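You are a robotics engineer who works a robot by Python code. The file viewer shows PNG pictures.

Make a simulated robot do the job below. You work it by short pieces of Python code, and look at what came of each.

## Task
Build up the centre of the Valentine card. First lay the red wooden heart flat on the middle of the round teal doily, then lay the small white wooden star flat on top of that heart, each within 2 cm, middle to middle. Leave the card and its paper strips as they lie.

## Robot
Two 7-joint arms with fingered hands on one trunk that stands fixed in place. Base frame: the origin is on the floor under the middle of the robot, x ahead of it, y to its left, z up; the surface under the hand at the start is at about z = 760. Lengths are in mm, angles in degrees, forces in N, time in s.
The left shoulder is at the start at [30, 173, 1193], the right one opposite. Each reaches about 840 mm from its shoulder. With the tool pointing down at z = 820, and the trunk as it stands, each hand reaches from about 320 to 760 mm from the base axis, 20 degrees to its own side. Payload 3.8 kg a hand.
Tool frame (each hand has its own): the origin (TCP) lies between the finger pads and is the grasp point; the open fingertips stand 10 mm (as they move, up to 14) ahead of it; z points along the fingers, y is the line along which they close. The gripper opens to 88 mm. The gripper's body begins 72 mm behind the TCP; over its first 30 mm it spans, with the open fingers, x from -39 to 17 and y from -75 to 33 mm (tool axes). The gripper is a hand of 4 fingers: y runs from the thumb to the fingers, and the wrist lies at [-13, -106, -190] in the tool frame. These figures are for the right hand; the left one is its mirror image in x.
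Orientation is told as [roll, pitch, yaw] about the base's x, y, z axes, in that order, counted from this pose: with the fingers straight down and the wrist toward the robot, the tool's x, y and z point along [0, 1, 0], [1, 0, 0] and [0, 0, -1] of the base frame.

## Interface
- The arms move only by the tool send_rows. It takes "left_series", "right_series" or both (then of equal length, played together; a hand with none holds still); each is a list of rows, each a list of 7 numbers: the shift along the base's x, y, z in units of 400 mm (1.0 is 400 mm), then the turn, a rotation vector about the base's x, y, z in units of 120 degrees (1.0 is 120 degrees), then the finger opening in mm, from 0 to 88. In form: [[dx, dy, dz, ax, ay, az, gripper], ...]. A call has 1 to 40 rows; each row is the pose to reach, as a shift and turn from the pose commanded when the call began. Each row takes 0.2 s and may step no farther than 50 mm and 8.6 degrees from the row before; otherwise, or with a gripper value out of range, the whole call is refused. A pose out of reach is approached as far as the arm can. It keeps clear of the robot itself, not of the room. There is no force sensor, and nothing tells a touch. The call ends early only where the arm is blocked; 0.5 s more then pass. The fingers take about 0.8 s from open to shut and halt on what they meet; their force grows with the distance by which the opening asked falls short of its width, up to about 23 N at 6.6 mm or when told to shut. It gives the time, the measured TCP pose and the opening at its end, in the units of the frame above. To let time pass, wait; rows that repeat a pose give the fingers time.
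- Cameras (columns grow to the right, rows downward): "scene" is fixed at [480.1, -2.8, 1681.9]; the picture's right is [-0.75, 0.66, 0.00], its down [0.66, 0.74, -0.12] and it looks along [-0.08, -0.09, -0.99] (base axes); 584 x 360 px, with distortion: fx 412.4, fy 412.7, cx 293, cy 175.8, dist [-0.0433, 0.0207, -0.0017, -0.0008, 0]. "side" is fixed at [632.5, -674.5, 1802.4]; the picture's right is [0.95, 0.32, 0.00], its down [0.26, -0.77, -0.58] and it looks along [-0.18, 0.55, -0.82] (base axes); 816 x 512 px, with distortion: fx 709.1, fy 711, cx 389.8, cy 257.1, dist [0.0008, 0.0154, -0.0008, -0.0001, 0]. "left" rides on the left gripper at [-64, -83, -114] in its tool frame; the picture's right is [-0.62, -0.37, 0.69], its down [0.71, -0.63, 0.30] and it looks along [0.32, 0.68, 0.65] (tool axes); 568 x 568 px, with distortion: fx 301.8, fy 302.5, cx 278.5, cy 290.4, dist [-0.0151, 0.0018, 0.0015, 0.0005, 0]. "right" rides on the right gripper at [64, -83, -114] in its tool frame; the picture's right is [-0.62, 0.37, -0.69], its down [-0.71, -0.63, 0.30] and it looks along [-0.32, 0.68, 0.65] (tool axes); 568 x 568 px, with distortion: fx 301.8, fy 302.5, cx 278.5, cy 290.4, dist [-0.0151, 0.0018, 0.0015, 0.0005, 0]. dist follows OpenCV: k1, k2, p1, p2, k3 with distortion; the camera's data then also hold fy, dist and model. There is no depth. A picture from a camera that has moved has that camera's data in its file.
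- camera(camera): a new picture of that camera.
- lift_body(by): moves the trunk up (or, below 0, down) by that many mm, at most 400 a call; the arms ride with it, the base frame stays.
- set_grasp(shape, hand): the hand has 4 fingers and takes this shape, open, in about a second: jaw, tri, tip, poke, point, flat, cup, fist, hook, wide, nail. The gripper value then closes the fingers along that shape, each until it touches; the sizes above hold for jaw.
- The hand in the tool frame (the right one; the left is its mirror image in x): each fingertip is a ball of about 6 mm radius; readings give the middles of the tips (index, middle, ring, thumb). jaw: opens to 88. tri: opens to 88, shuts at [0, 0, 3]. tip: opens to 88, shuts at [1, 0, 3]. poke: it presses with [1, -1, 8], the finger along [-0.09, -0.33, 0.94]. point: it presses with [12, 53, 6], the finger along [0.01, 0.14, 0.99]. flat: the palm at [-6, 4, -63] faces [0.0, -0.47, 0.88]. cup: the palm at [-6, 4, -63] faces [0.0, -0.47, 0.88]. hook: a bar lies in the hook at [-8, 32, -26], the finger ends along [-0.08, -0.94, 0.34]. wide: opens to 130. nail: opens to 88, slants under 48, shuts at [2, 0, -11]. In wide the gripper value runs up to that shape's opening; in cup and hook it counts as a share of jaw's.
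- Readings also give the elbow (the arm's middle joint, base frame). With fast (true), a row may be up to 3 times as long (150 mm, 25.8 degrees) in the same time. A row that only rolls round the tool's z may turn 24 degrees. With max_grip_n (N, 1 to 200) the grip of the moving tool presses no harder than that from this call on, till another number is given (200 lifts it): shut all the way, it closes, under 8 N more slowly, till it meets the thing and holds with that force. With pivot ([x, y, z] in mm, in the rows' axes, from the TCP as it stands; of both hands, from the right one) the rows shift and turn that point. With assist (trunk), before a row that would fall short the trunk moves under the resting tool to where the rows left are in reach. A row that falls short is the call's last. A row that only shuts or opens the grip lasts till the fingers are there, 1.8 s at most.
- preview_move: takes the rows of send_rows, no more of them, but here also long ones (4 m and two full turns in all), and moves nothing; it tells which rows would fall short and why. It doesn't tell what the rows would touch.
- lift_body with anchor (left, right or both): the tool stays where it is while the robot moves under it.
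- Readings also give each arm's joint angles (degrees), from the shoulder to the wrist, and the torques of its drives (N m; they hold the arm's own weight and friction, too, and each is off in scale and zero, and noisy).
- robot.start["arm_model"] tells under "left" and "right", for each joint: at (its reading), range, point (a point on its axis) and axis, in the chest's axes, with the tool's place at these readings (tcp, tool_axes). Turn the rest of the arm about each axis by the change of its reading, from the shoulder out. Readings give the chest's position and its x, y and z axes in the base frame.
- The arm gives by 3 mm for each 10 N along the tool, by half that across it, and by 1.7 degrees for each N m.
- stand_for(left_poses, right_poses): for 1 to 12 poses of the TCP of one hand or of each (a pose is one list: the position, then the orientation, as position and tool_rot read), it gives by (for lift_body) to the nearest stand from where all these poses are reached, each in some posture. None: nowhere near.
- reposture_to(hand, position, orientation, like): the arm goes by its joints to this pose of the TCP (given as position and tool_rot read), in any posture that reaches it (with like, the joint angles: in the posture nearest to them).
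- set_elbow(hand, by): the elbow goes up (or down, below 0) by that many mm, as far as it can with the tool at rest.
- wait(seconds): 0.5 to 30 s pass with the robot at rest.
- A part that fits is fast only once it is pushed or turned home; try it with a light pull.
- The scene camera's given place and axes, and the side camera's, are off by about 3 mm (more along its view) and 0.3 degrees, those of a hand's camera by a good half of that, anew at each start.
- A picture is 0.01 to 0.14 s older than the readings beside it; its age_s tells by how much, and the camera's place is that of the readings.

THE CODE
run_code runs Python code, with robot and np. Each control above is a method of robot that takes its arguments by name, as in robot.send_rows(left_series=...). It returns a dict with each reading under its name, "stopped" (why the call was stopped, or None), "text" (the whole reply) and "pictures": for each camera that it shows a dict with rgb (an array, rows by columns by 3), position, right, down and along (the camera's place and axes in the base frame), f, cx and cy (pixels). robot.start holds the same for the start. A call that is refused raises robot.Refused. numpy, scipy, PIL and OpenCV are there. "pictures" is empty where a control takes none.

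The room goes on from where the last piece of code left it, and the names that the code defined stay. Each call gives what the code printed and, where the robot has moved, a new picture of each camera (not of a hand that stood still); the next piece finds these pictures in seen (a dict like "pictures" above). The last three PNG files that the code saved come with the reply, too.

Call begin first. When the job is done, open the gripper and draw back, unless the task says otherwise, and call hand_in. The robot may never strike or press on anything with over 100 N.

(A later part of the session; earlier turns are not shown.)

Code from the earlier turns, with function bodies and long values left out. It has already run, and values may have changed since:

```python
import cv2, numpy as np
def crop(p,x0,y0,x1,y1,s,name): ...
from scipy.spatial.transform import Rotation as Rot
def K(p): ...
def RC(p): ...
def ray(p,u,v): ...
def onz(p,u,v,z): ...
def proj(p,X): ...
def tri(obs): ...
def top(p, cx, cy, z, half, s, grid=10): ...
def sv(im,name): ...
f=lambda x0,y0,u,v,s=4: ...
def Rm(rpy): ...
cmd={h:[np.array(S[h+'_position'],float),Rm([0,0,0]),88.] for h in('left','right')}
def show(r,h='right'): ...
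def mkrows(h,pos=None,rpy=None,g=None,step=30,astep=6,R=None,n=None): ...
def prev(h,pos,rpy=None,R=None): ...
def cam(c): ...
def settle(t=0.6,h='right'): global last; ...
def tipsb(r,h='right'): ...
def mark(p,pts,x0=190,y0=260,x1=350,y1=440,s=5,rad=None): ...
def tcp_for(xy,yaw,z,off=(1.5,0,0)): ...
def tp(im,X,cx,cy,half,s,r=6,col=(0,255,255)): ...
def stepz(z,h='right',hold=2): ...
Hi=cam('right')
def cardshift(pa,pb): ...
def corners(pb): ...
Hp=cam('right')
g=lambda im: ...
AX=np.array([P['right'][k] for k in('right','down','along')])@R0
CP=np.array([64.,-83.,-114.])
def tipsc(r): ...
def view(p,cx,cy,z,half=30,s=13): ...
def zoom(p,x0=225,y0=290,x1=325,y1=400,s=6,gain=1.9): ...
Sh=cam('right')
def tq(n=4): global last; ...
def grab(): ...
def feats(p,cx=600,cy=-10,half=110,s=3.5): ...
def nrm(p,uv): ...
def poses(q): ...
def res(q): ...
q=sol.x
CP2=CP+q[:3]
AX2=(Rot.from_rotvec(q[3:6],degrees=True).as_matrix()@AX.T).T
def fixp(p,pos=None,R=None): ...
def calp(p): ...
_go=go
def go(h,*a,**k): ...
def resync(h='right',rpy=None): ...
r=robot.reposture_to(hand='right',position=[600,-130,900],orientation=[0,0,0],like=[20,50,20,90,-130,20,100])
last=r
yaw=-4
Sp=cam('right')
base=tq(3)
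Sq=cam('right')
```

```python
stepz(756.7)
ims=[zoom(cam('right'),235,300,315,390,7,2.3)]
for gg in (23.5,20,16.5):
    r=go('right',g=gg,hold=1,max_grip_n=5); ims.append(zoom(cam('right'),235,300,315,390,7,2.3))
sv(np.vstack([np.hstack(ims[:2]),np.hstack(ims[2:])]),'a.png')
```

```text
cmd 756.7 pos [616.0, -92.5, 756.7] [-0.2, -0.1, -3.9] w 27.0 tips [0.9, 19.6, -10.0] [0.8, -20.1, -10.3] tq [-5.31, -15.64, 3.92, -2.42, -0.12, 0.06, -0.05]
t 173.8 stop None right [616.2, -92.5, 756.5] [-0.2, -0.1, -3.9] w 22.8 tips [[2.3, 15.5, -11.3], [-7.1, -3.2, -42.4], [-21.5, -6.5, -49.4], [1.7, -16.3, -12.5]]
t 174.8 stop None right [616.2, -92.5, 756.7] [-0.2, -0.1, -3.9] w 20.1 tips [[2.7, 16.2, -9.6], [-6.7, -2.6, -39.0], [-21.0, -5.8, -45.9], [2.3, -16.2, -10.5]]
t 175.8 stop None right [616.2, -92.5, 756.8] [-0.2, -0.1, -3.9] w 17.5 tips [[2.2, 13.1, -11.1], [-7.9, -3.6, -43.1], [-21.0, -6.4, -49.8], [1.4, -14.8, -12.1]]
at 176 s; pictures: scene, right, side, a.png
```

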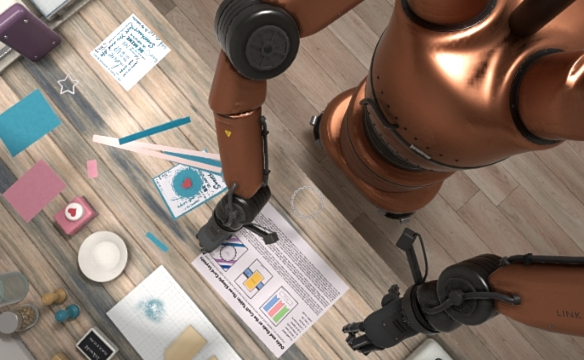

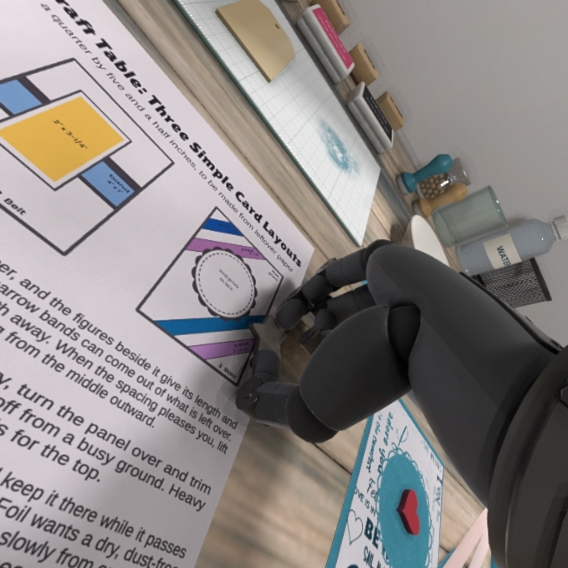

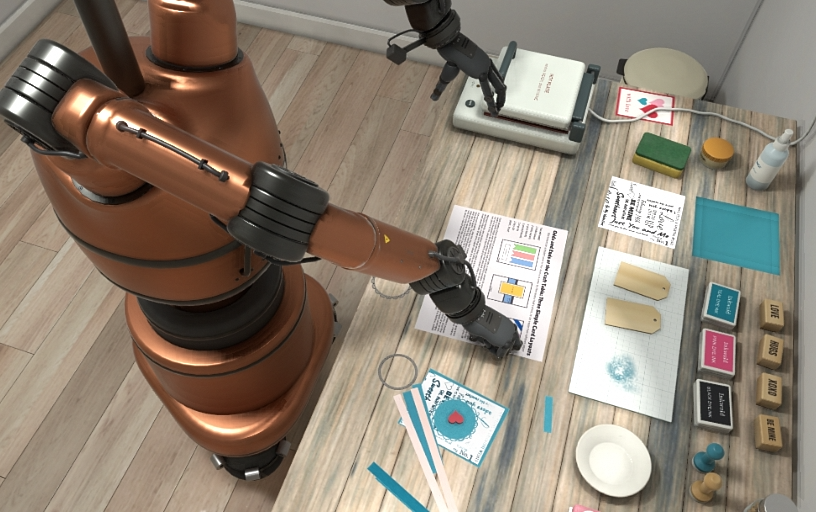

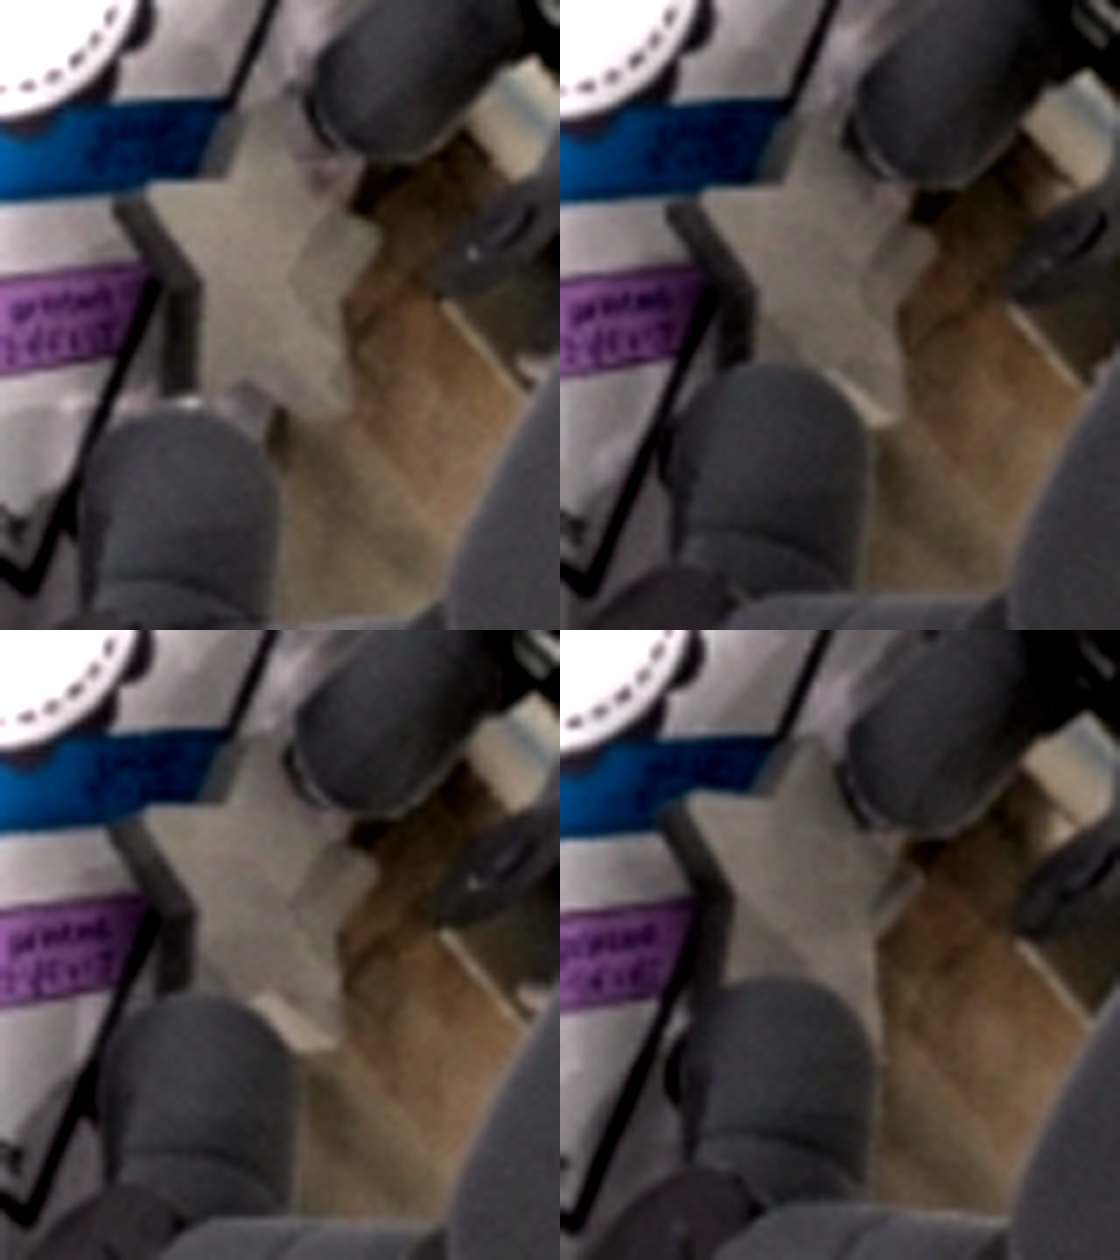

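```python
ims=[]
for gg in (13,9.5):
    r=go('right',g=gg,hold=1,max_grip_n=5); Sr=cam('right'); ims.append(zoom(Sr,235,300,315,390,9,2.3))
sv(np.hstack(ims),'a.png'); sv(view(Sr,619,-90,764.4,25,16),'b.png')
```

```text
t 176.3 stop None right [616.2, -92.5, 756.9] [-0.2, -0.1, -3.9] w 17.1 tips [[2.2, 13.1, -11.1], [-7.3, -2.9, -45.3], [-21.0, -5.6, -50.9], [2.0, -15.0, -12.2]]
t 176.9 stop None right [616.2, -92.5, 756.9] [-0.2, -0.1, -3.9] w 17.1 tips [[2.2, 13.1, -11.1], [-7.3, -2.9, -45.3], [-21.5, -4.9, -52.1], [2.0, -15.0, -12.2]]
at 177 s; pictures: scene, side, a.png, b.png
```

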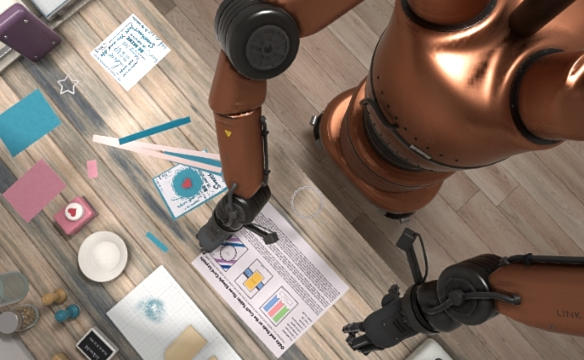

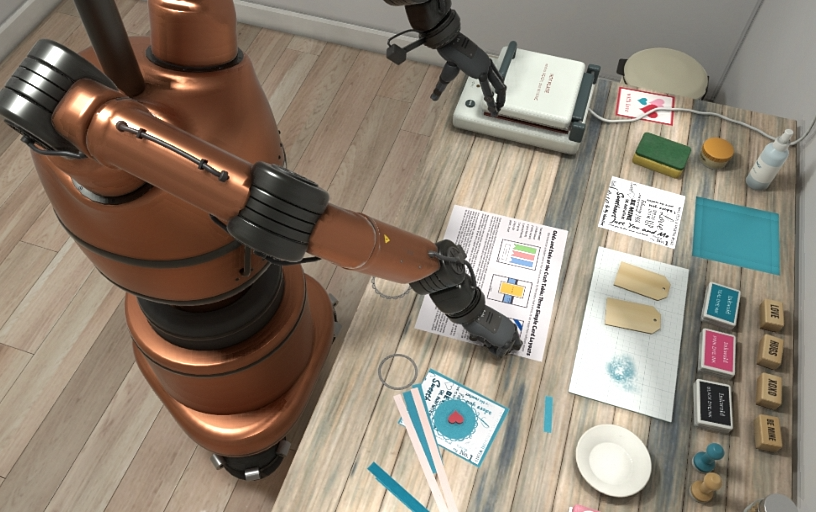

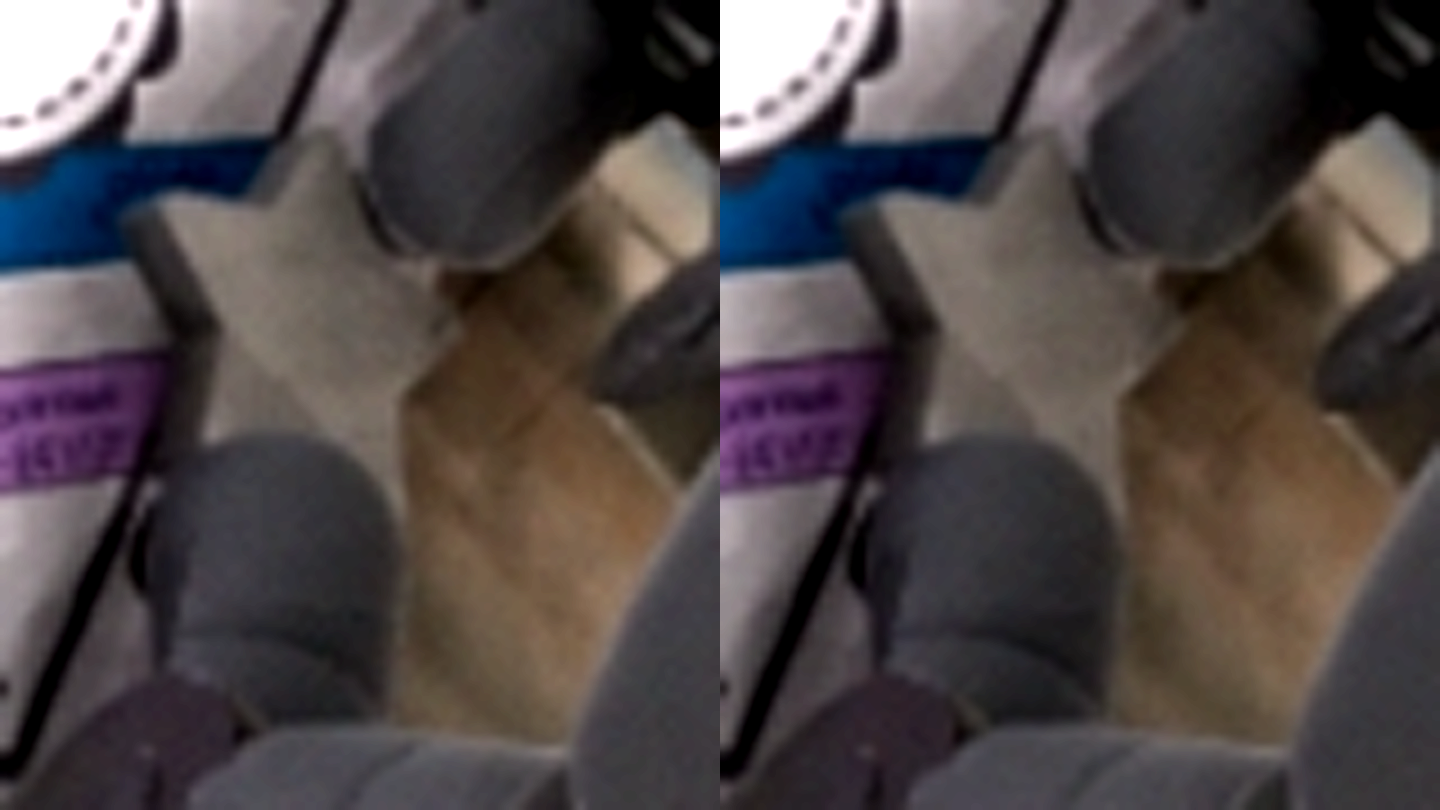

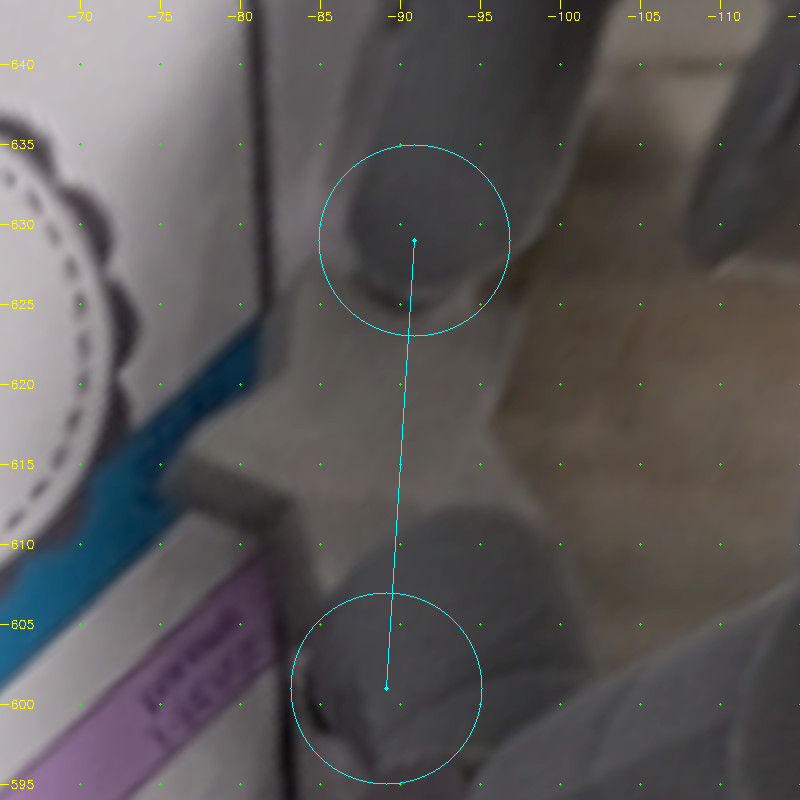

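```python
ims=[]
for z in (758.2,760,764):
    stepz(z,hold=1); Sr=cam('right'); ims.append(zoom(Sr,235,300,315,390,7,2.3))
sv(np.hstack(ims),'a.png')
```

```text
cmd 758.2 pos [617.2, -92.8, 758.0] [-0.2, -0.1, -3.9] w 17.5 tips [2.6, 13.3, -10.7] [2.0, -15.0, -12.2] tq [-5.69, -16.19, 4.21, -2.62, -0.19, 0.06, -0.02]
cmd 760 pos [615.1, -92.1, 758.4] [-0.2, -0.1, -3.9] w 16.9 tips [1.3, 13.7, -11.3] [1.9, -14.0, -11.5] tq [-5.79, -15.98, 4.15, -2.82, -0.11, -0.02, -0.06]
cmd 764 pos [614.7, -91.1, 762.4] [-0.2, -0.1, -3.9] w 16.9 tips [1.3, 13.7, -11.3] [1.9, -14.0, -11.5] tq [-5.85, -16.27, 4.34, -2.49, -0.11, 0.08, -0.09]
at 179 s; pictures: scene, right, side, a.png
```

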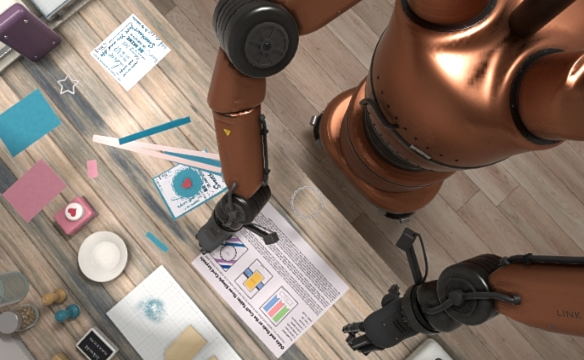

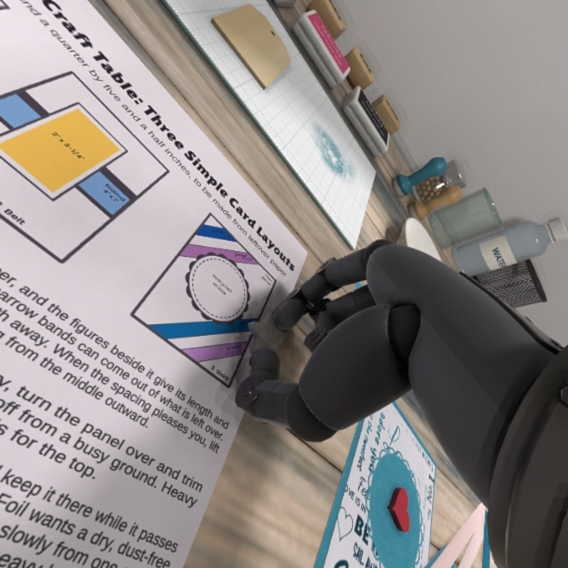

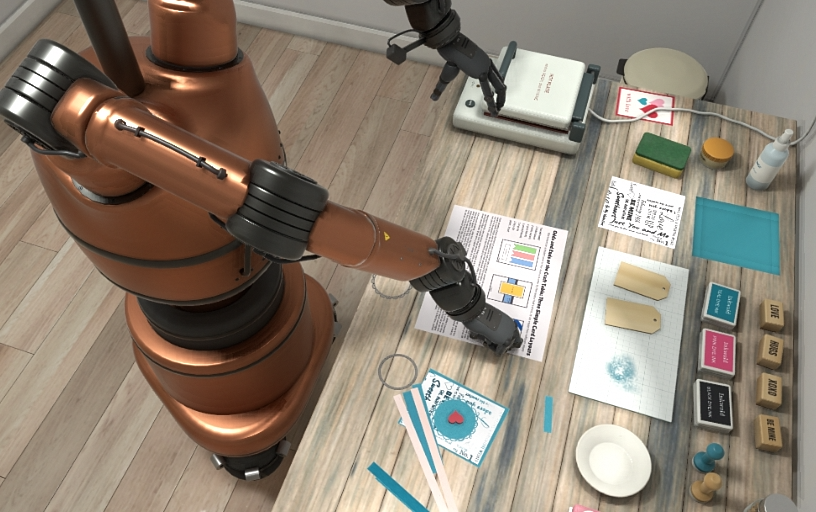

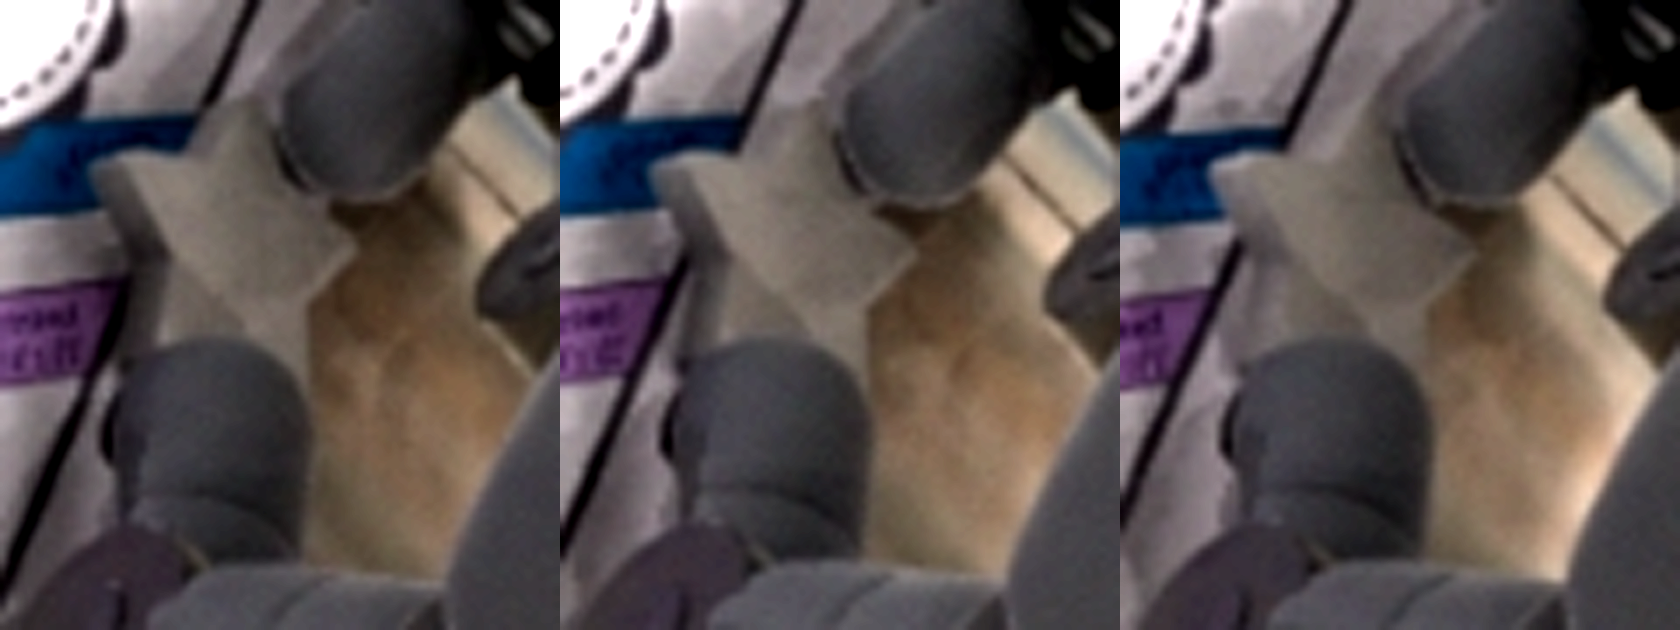

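```python
stepz(774,hold=0)
go('right',[612,-215,774],step=12,hold=2)
St=cam('right')
p=cmd['right'][0]
sv(np.hstack([g(top(fixp(St),593,-234,765.3,22,16,5)),g(top(fixp(St),p[0],p[1],p[2]+7.6,22,16,5))]),'a.png')
```

```text
cmd 774 pos [616.8, -92.7, 772.8] [-0.2, -0.1, -3.9] w 16.9 tips [1.3, 13.7, -11.3] [1.9, -14.0, -11.5] tq [-5.68, -16.16, 4.45, -2.49, -0.1, 0.07, -0.06]
t 182.2 stop None right [612.3, -214.4, 773.3] [-0.2, -0.1, -3.9] w 16.9 tips [[1.3, 13.7, -11.3], [-6.5, -2.4, -46.9], [-21.2, -3.9, -53.0], [1.9, -14.0, -11.5]]
at 182 s; pictures: scene, right, side, a.png
```

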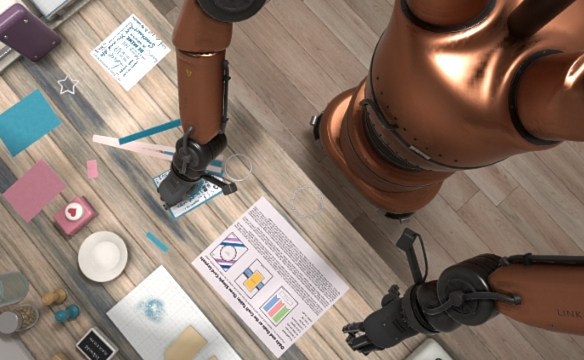

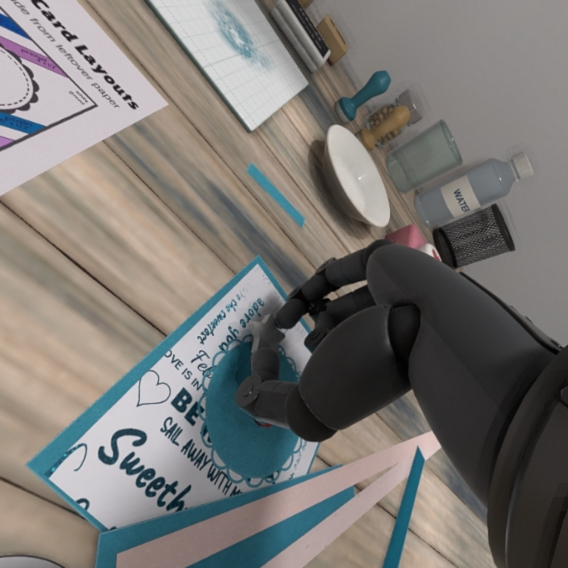

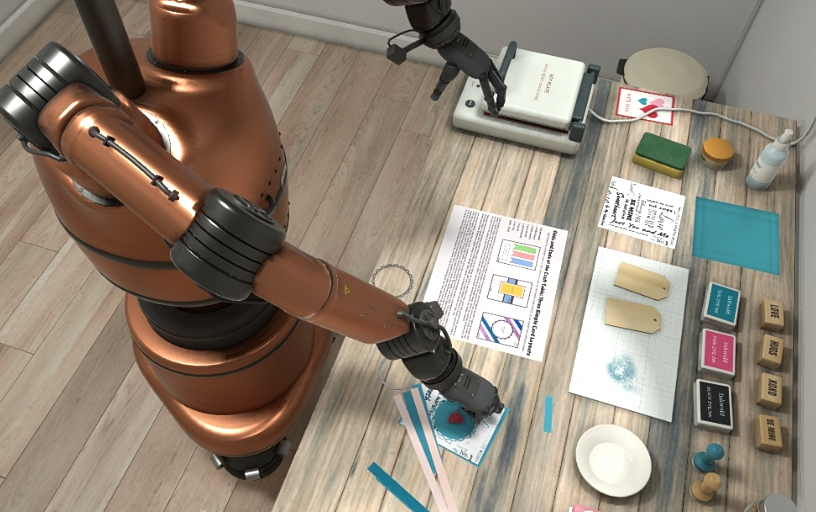

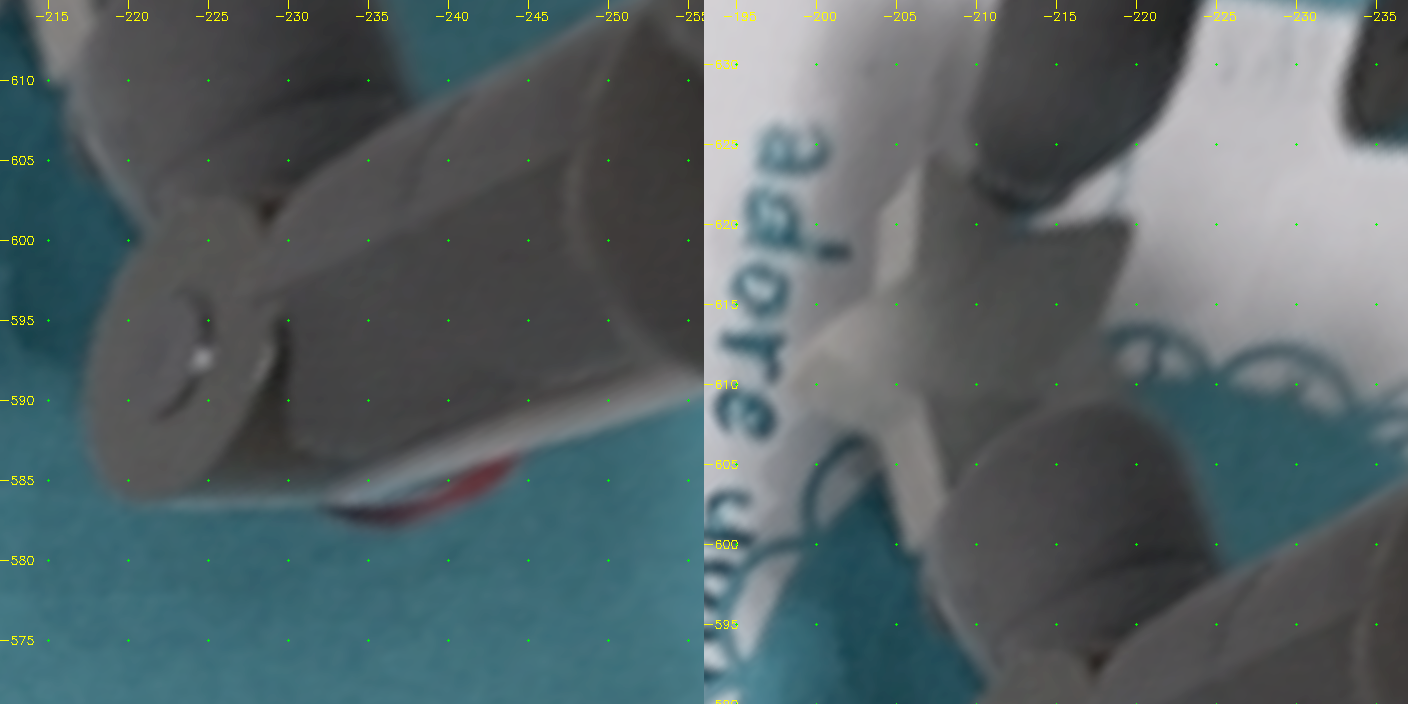

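```python
go('right',[600,-258,774],step=10,hold=2)
Su=cam('right')
sv(np.hstack([g(top(fixp(Su),593,-234,765.3,22,16,5)),g(top(calp(Hp),593,-234,765.3,22,16,5))]),'a.png')
```

```text
t 183.7 stop None right [600.9, -258.0, 773.2] [-0.2, -0.1, -3.9] w 16.9 tips [[1.3, 13.7, -11.3], [-6.5, -2.4, -46.9], [-21.2, -3.9, -53.0], [1.9, -14.0, -11.5]]
at 184 s; pictures: scene, right, side, a.png
```

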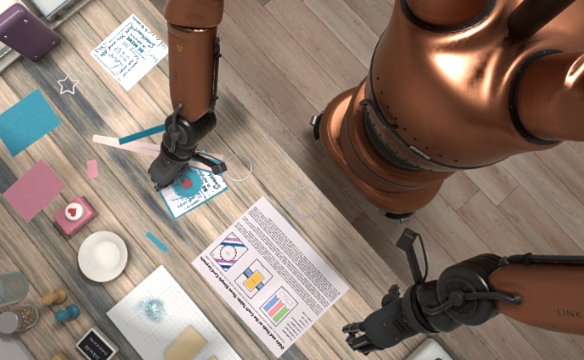

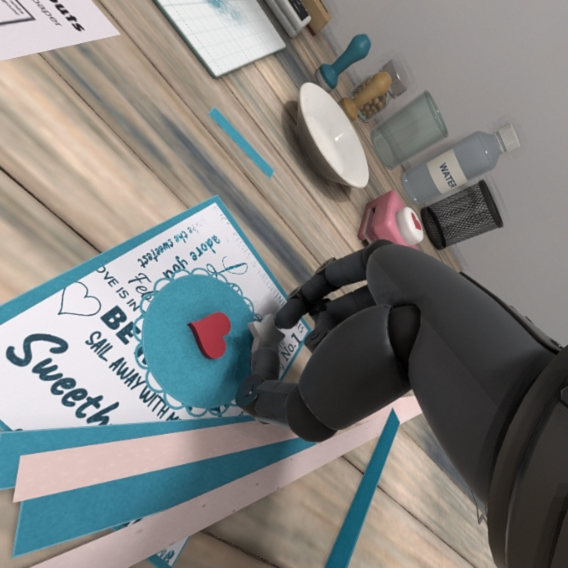

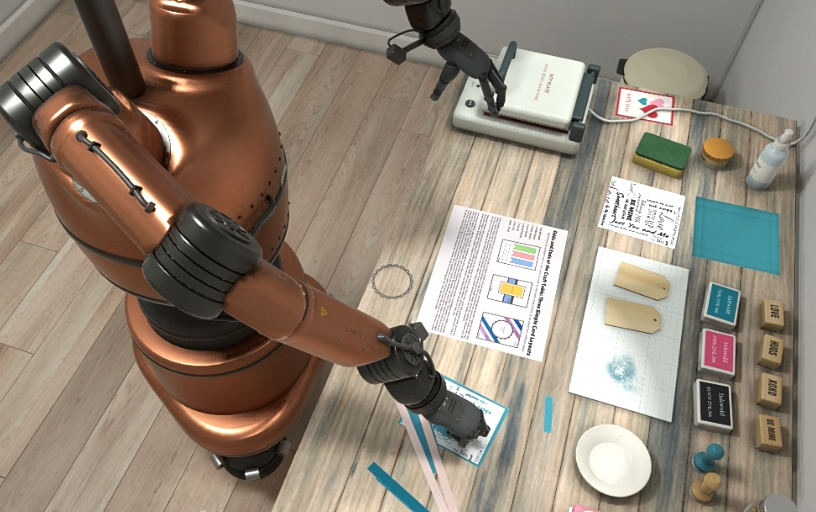

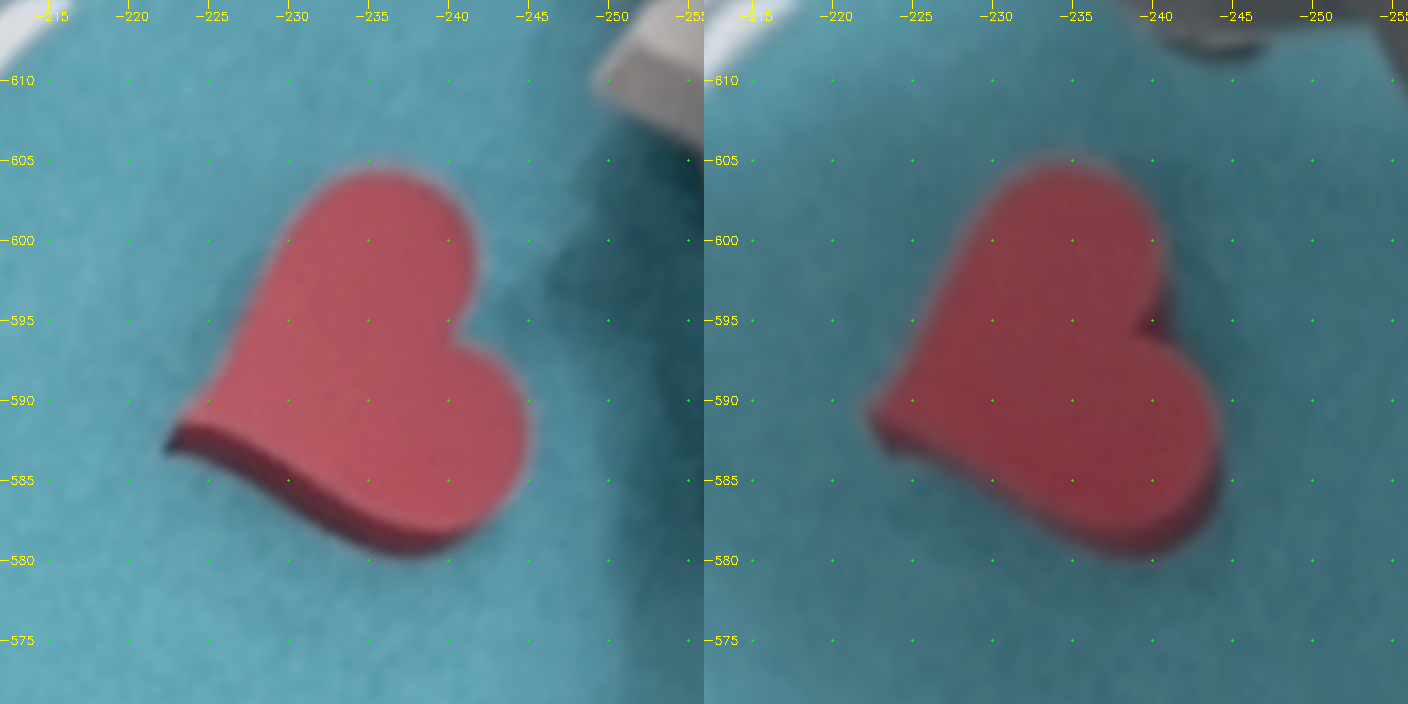

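```python
go('right',[590.8,-238.3,772],step=8,hold=1)
stepz(765); base=tq(3); print(np.round(base,2))
ims=[]
for z in (763,762.2,761.5,760.9):
    stepz(z,hold=1); d=tq(3)-base; print(np.round(d,2))
    Sv=cam('right'); ims.append(zoom(Sv,235,300,315,390,5,1.9))
    if d[1]>0.3 and d[3]>0.12: break
sv(np.hstack(ims),'a.png')
sv(g(top(fixp(Sv),593,-234,765.3,22,16,5)),'b.png')
```

```text
t 184.9 stop None right [591.6, -238.8, 770.9] [-0.2, -0.1, -3.9] w 16.9 tips [[1.3, 13.7, -11.3], [-6.5, -2.4, -46.9], [-21.2, -3.9, -53.0], [1.9, -14.0, -11.5]]
cmd 765 pos [591.7, -238.4, 764.6] [-0.2, -0.1, -3.9] w 17.1 tips [1.3, 13.7, -11.3] [1.4, -13.9, -12.6] tq [-5.07, -16.53, 4.43, -1.99, -0.11, 0.09, -0.04]
[ -5.14 -16.19   4.39  -2.38  -0.14   0.06  -0.03]
cmd 763 pos [590.8, -239.1, 762.7] [-0.2, -0.1, -3.9] w 17.1 tips [1.3, 13.7, -11.3] [1.4, -13.9, -12.6] tq [-4.96, -15.8, 4.56, -2.22, -0.19, -0.01, -0.01]
[-0.1   0.02 -0.03  0.12  0.01  0.02  0.  ]
cmd 762.2 pos [590.8, -238.9, 762.8] [-0.2, -0.1, -3.9] w 17.1 tips [1.3, 13.7, -11.3] [1.4, -13.9, -12.6] tq [-5.22, -16.08, 4.52, -2.4, -0.11, 0.06, -0.02]
[ 0.06 -0.02 -0.04  0.14  0.01 -0.03 -0.01]
cmd 761.5 pos [591.9, -237.6, 761.3] [-0.2, -0.1, -3.9] w 17.2 tips [1.3, 13.7, -11.3] [1.9, -14.2, -11.7] tq [-4.91, -15.83, 4.45, -2.1, -0.15, 0.07, -0.01]
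[ 0.2   0.52 -0.34  0.23  0.04 -0.01 -0.01]
at 193 s; pictures: scene, right, side, a.png, b.png
```

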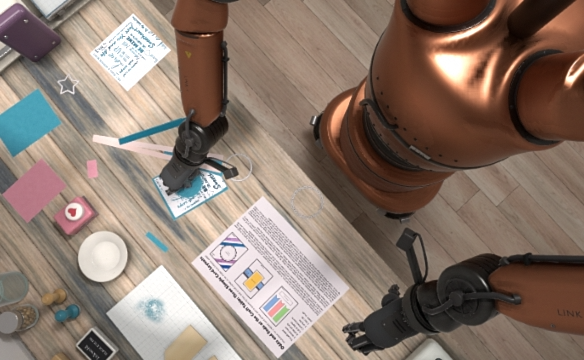

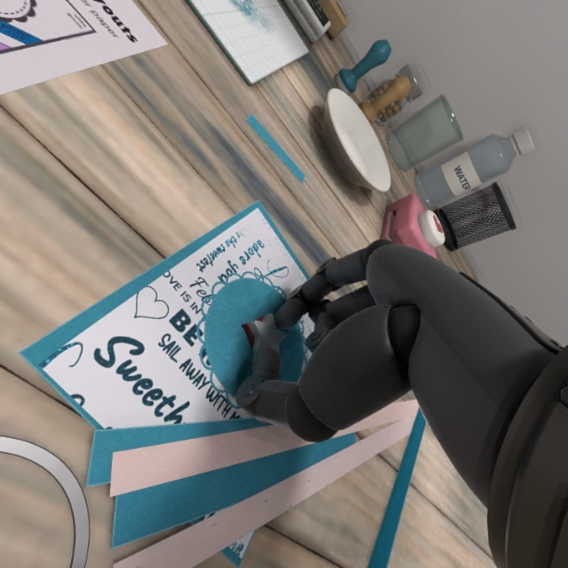

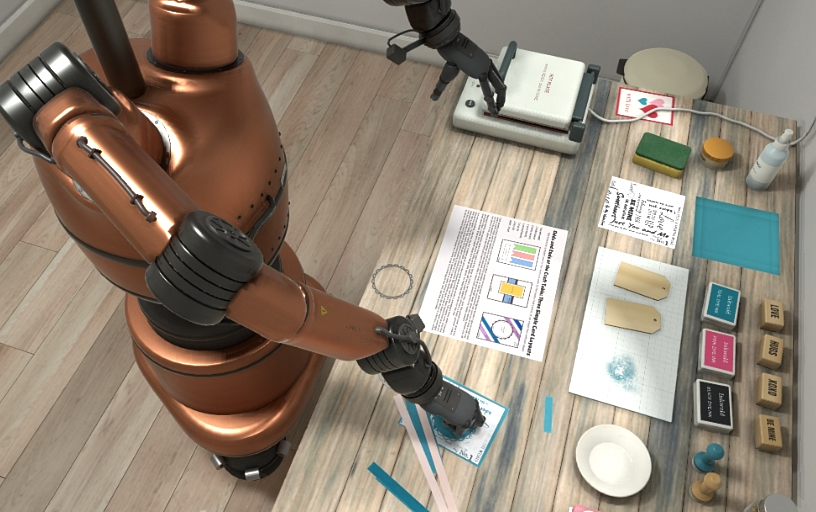

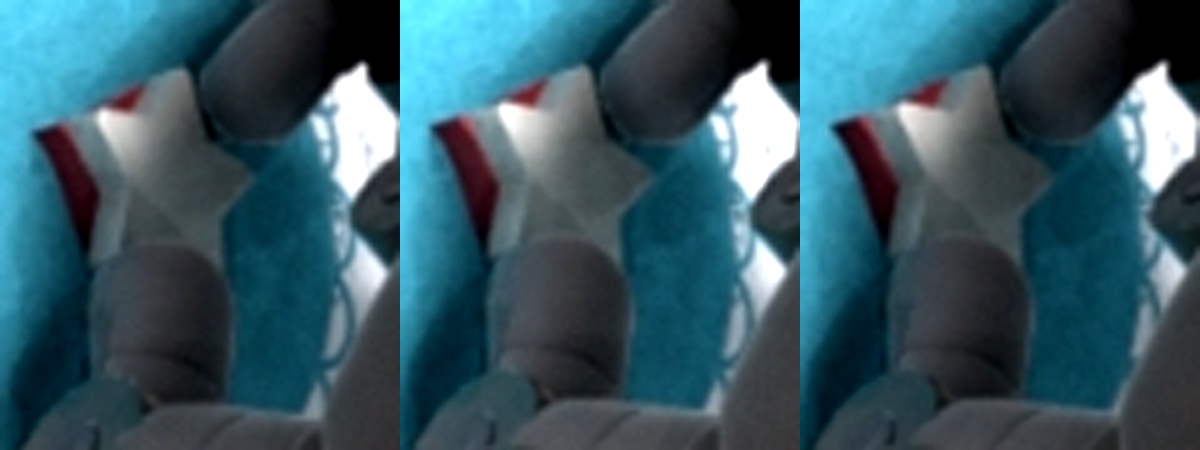

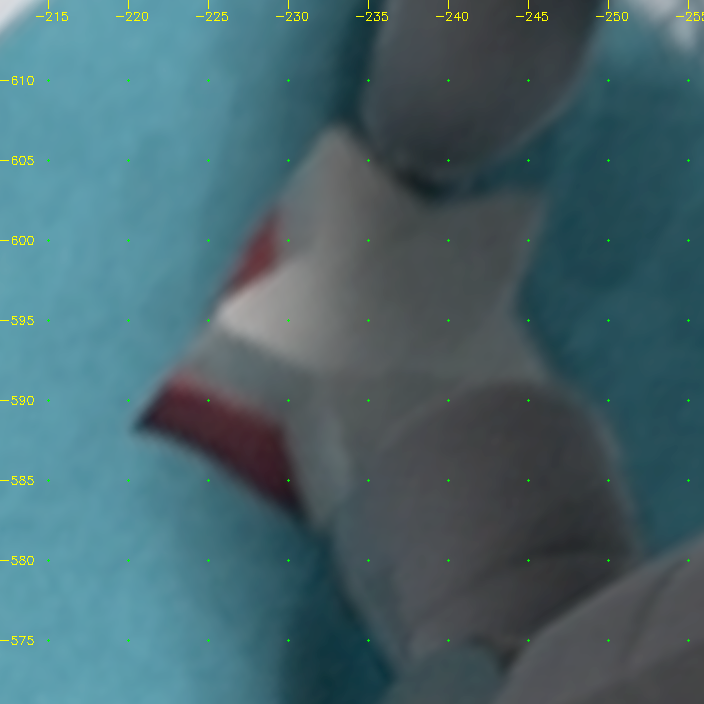

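```python
stepz(762.2,hold=2)
ims=[]
for gg in (20.5,24,30):
    go('right',g=gg,hold=1); ims.append(zoom(cam('right'),235,300,315,390,5,1.9))
stepz(770,hold=0)
p=cmd['right'][0].copy()
go('right',[p[0],p[1],800],step=10,hold=0)
go('right',[605,-250,800],g=44,step=10,hold=2); settle()
Sw=cam('right')
sv(np.hstack(ims),'a.png')
sv(np.hstack([g(top(fixp(Sw),593,-234,768.5,22,16,5)),g(top(fixp(Sw),593,-234,762,44,8,10))]),'b.png')
```

```text
cmd 762.2 pos [591.8, -237.7, 761.3] [-0.2, -0.1, -3.9] w 17.2 tips [1.3, 13.7, -11.3] [1.9, -14.2, -11.7] tq [-5.04, -15.66, 4.17, -2.11, -0.1, 0.06, -0.03]
t 194.9 stop None right [591.8, -237.7, 761.0] [-0.2, -0.1, -3.9] w 20.5 tips [[1.6, 16.5, -11.3], [-7.1, -2.8, -45.4], [-21.1, -4.5, -52.2], [1.5, -15.9, -12.2]]
t 195.5 stop None right [591.8, -237.7, 761.0] [-0.2, -0.1, -3.9] w 22.9 tips [[2.3, 18.2, -10.3], [-6.8, -3.4, -39.7], [-20.6, -6.1, -47.0], [1.7, -19.8, -10.6]]
t 196.3 stop None right [591.8, -237.7, 761.0] [-0.2, -0.1, -3.9] w 29.9 tips [[1.3, 21.0, -11.0], [-6.7, -3.4, -39.2], [-21.2, -6.5, -45.6], [1.9, -21.1, -11.7]]
cmd 770 pos [590.3, -238.6, 769.0] [-0.2, -0.1, -3.9] w 29.9 tips [1.3, 21.0, -11.0] [1.9, -21.1, -11.7] tq [-5.51, -16.43, 3.95, -2.15, -0.05, -0.02, -0.07]
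t 198.1 stop None right [592.0, -237.5, 800.9] [-0.2, -0.1, -3.9] w 29.9 tips [[1.3, 21.0, -11.0], [-6.7, -3.4, -39.2], [-21.2, -6.5, -45.6], [1.9, -21.1, -11.7]]
t 198.9 stop None right [605.8, -249.5, 801.7] [-0.2, -0.1, -3.9] w 43.7 tips [[0.1, 27.8, -10.7], [-6.7, -3.4, -39.2], [-21.2, -6.5, -45.6], [0.3, -28.3, -11.0]]
t 199.5 stop None right [605.6, -249.3, 801.6] [-0.2, -0.1, -3.9] w 43.7 tips [[0.1, 27.8, -10.7], [-6.7, -3.4, -39.2], [-21.2, -6.5, -45.6], [0.3, -28.3, -11.0]]
at 200 s; pictures: scene, right, side, a.png, b.png
```

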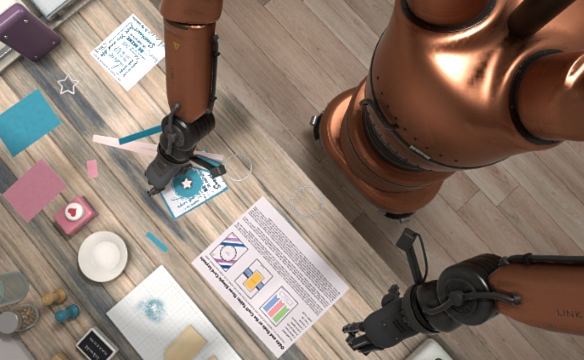

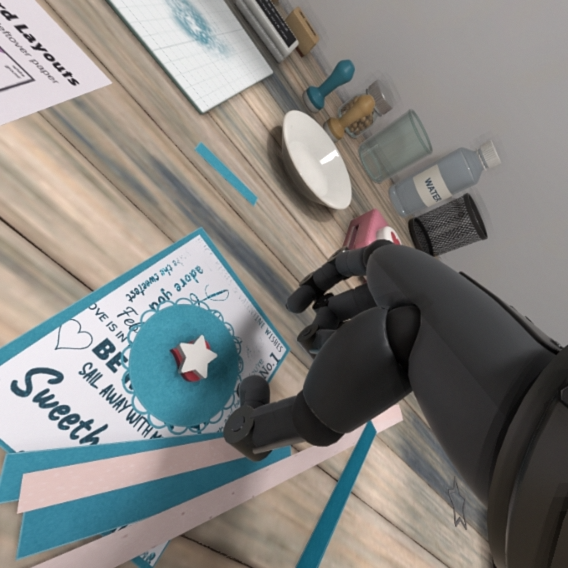

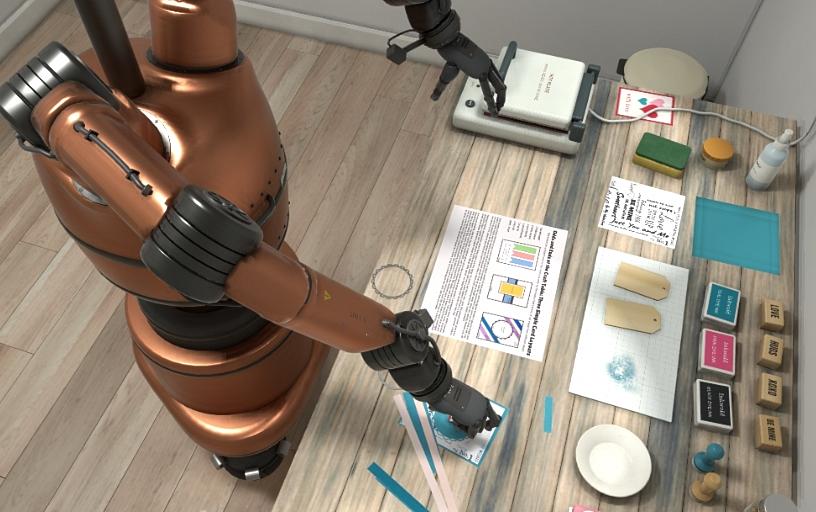

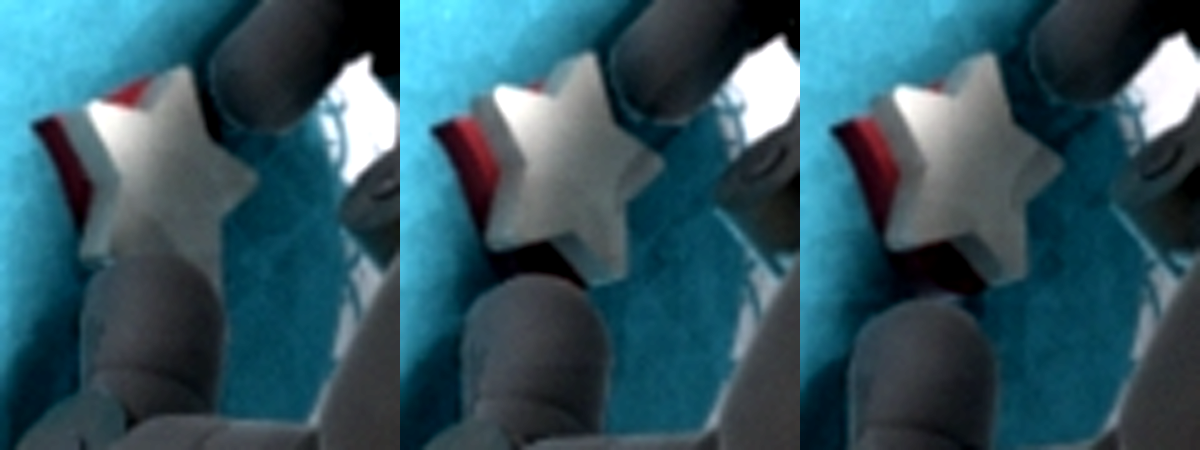

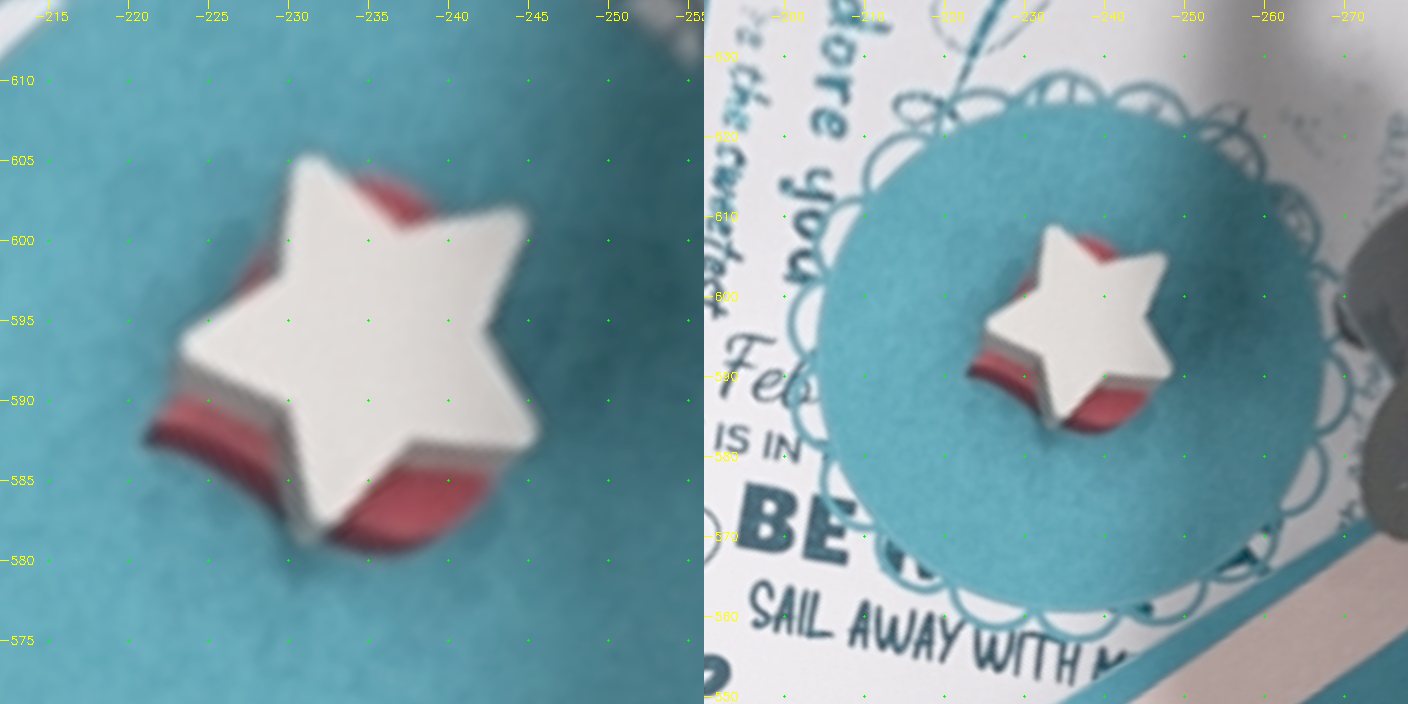

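```python
go('right',[560,-150,830],[0,0,20],step=25)
go('right',[470,-35,810],[0,0,35],step=20,hold=2); settle()
Ra=cam('right')
sv(top(fixp(Ra),420,-25,761,48,10,10),'a.png')
sv(top(calp(Sh),551,-69,761.3,48,10,10),'b.png')
sv(top(calp(Hi),514,-88,761.3,48,10,10),'c.png')
```

```text
t 200.9 stop None right [560.8, -148.9, 829.1] [-0.3, 0.1, 20.2] w 43.7 tips [[0.1, 27.8, -10.7], [-6.7, -3.4, -39.2], [-21.2, -6.5, -45.6], [0.3, -28.3, -11.0]]
t 203.0 stop None right [471.9, -32.6, 811.2] [-0.3, 0.0, 34.8] w 43.7 tips [[0.1, 27.8, -10.7], [-6.7, -3.4, -39.2], [-21.2, -6.5, -45.6], [0.3, -28.3, -11.0]]
t 203.6 stop None right [472.1, -33.0, 811.3] [-0.3, 0.0, 34.8] w 43.7 tips [[0.1, 27.8, -10.7], [-6.7, -3.4, -39.2], [-21.2, -6.5, -45.6], [0.3, -28.3, -11.0]]
at 204 s; pictures: scene, right, side, a.png, b.png, c.png
```

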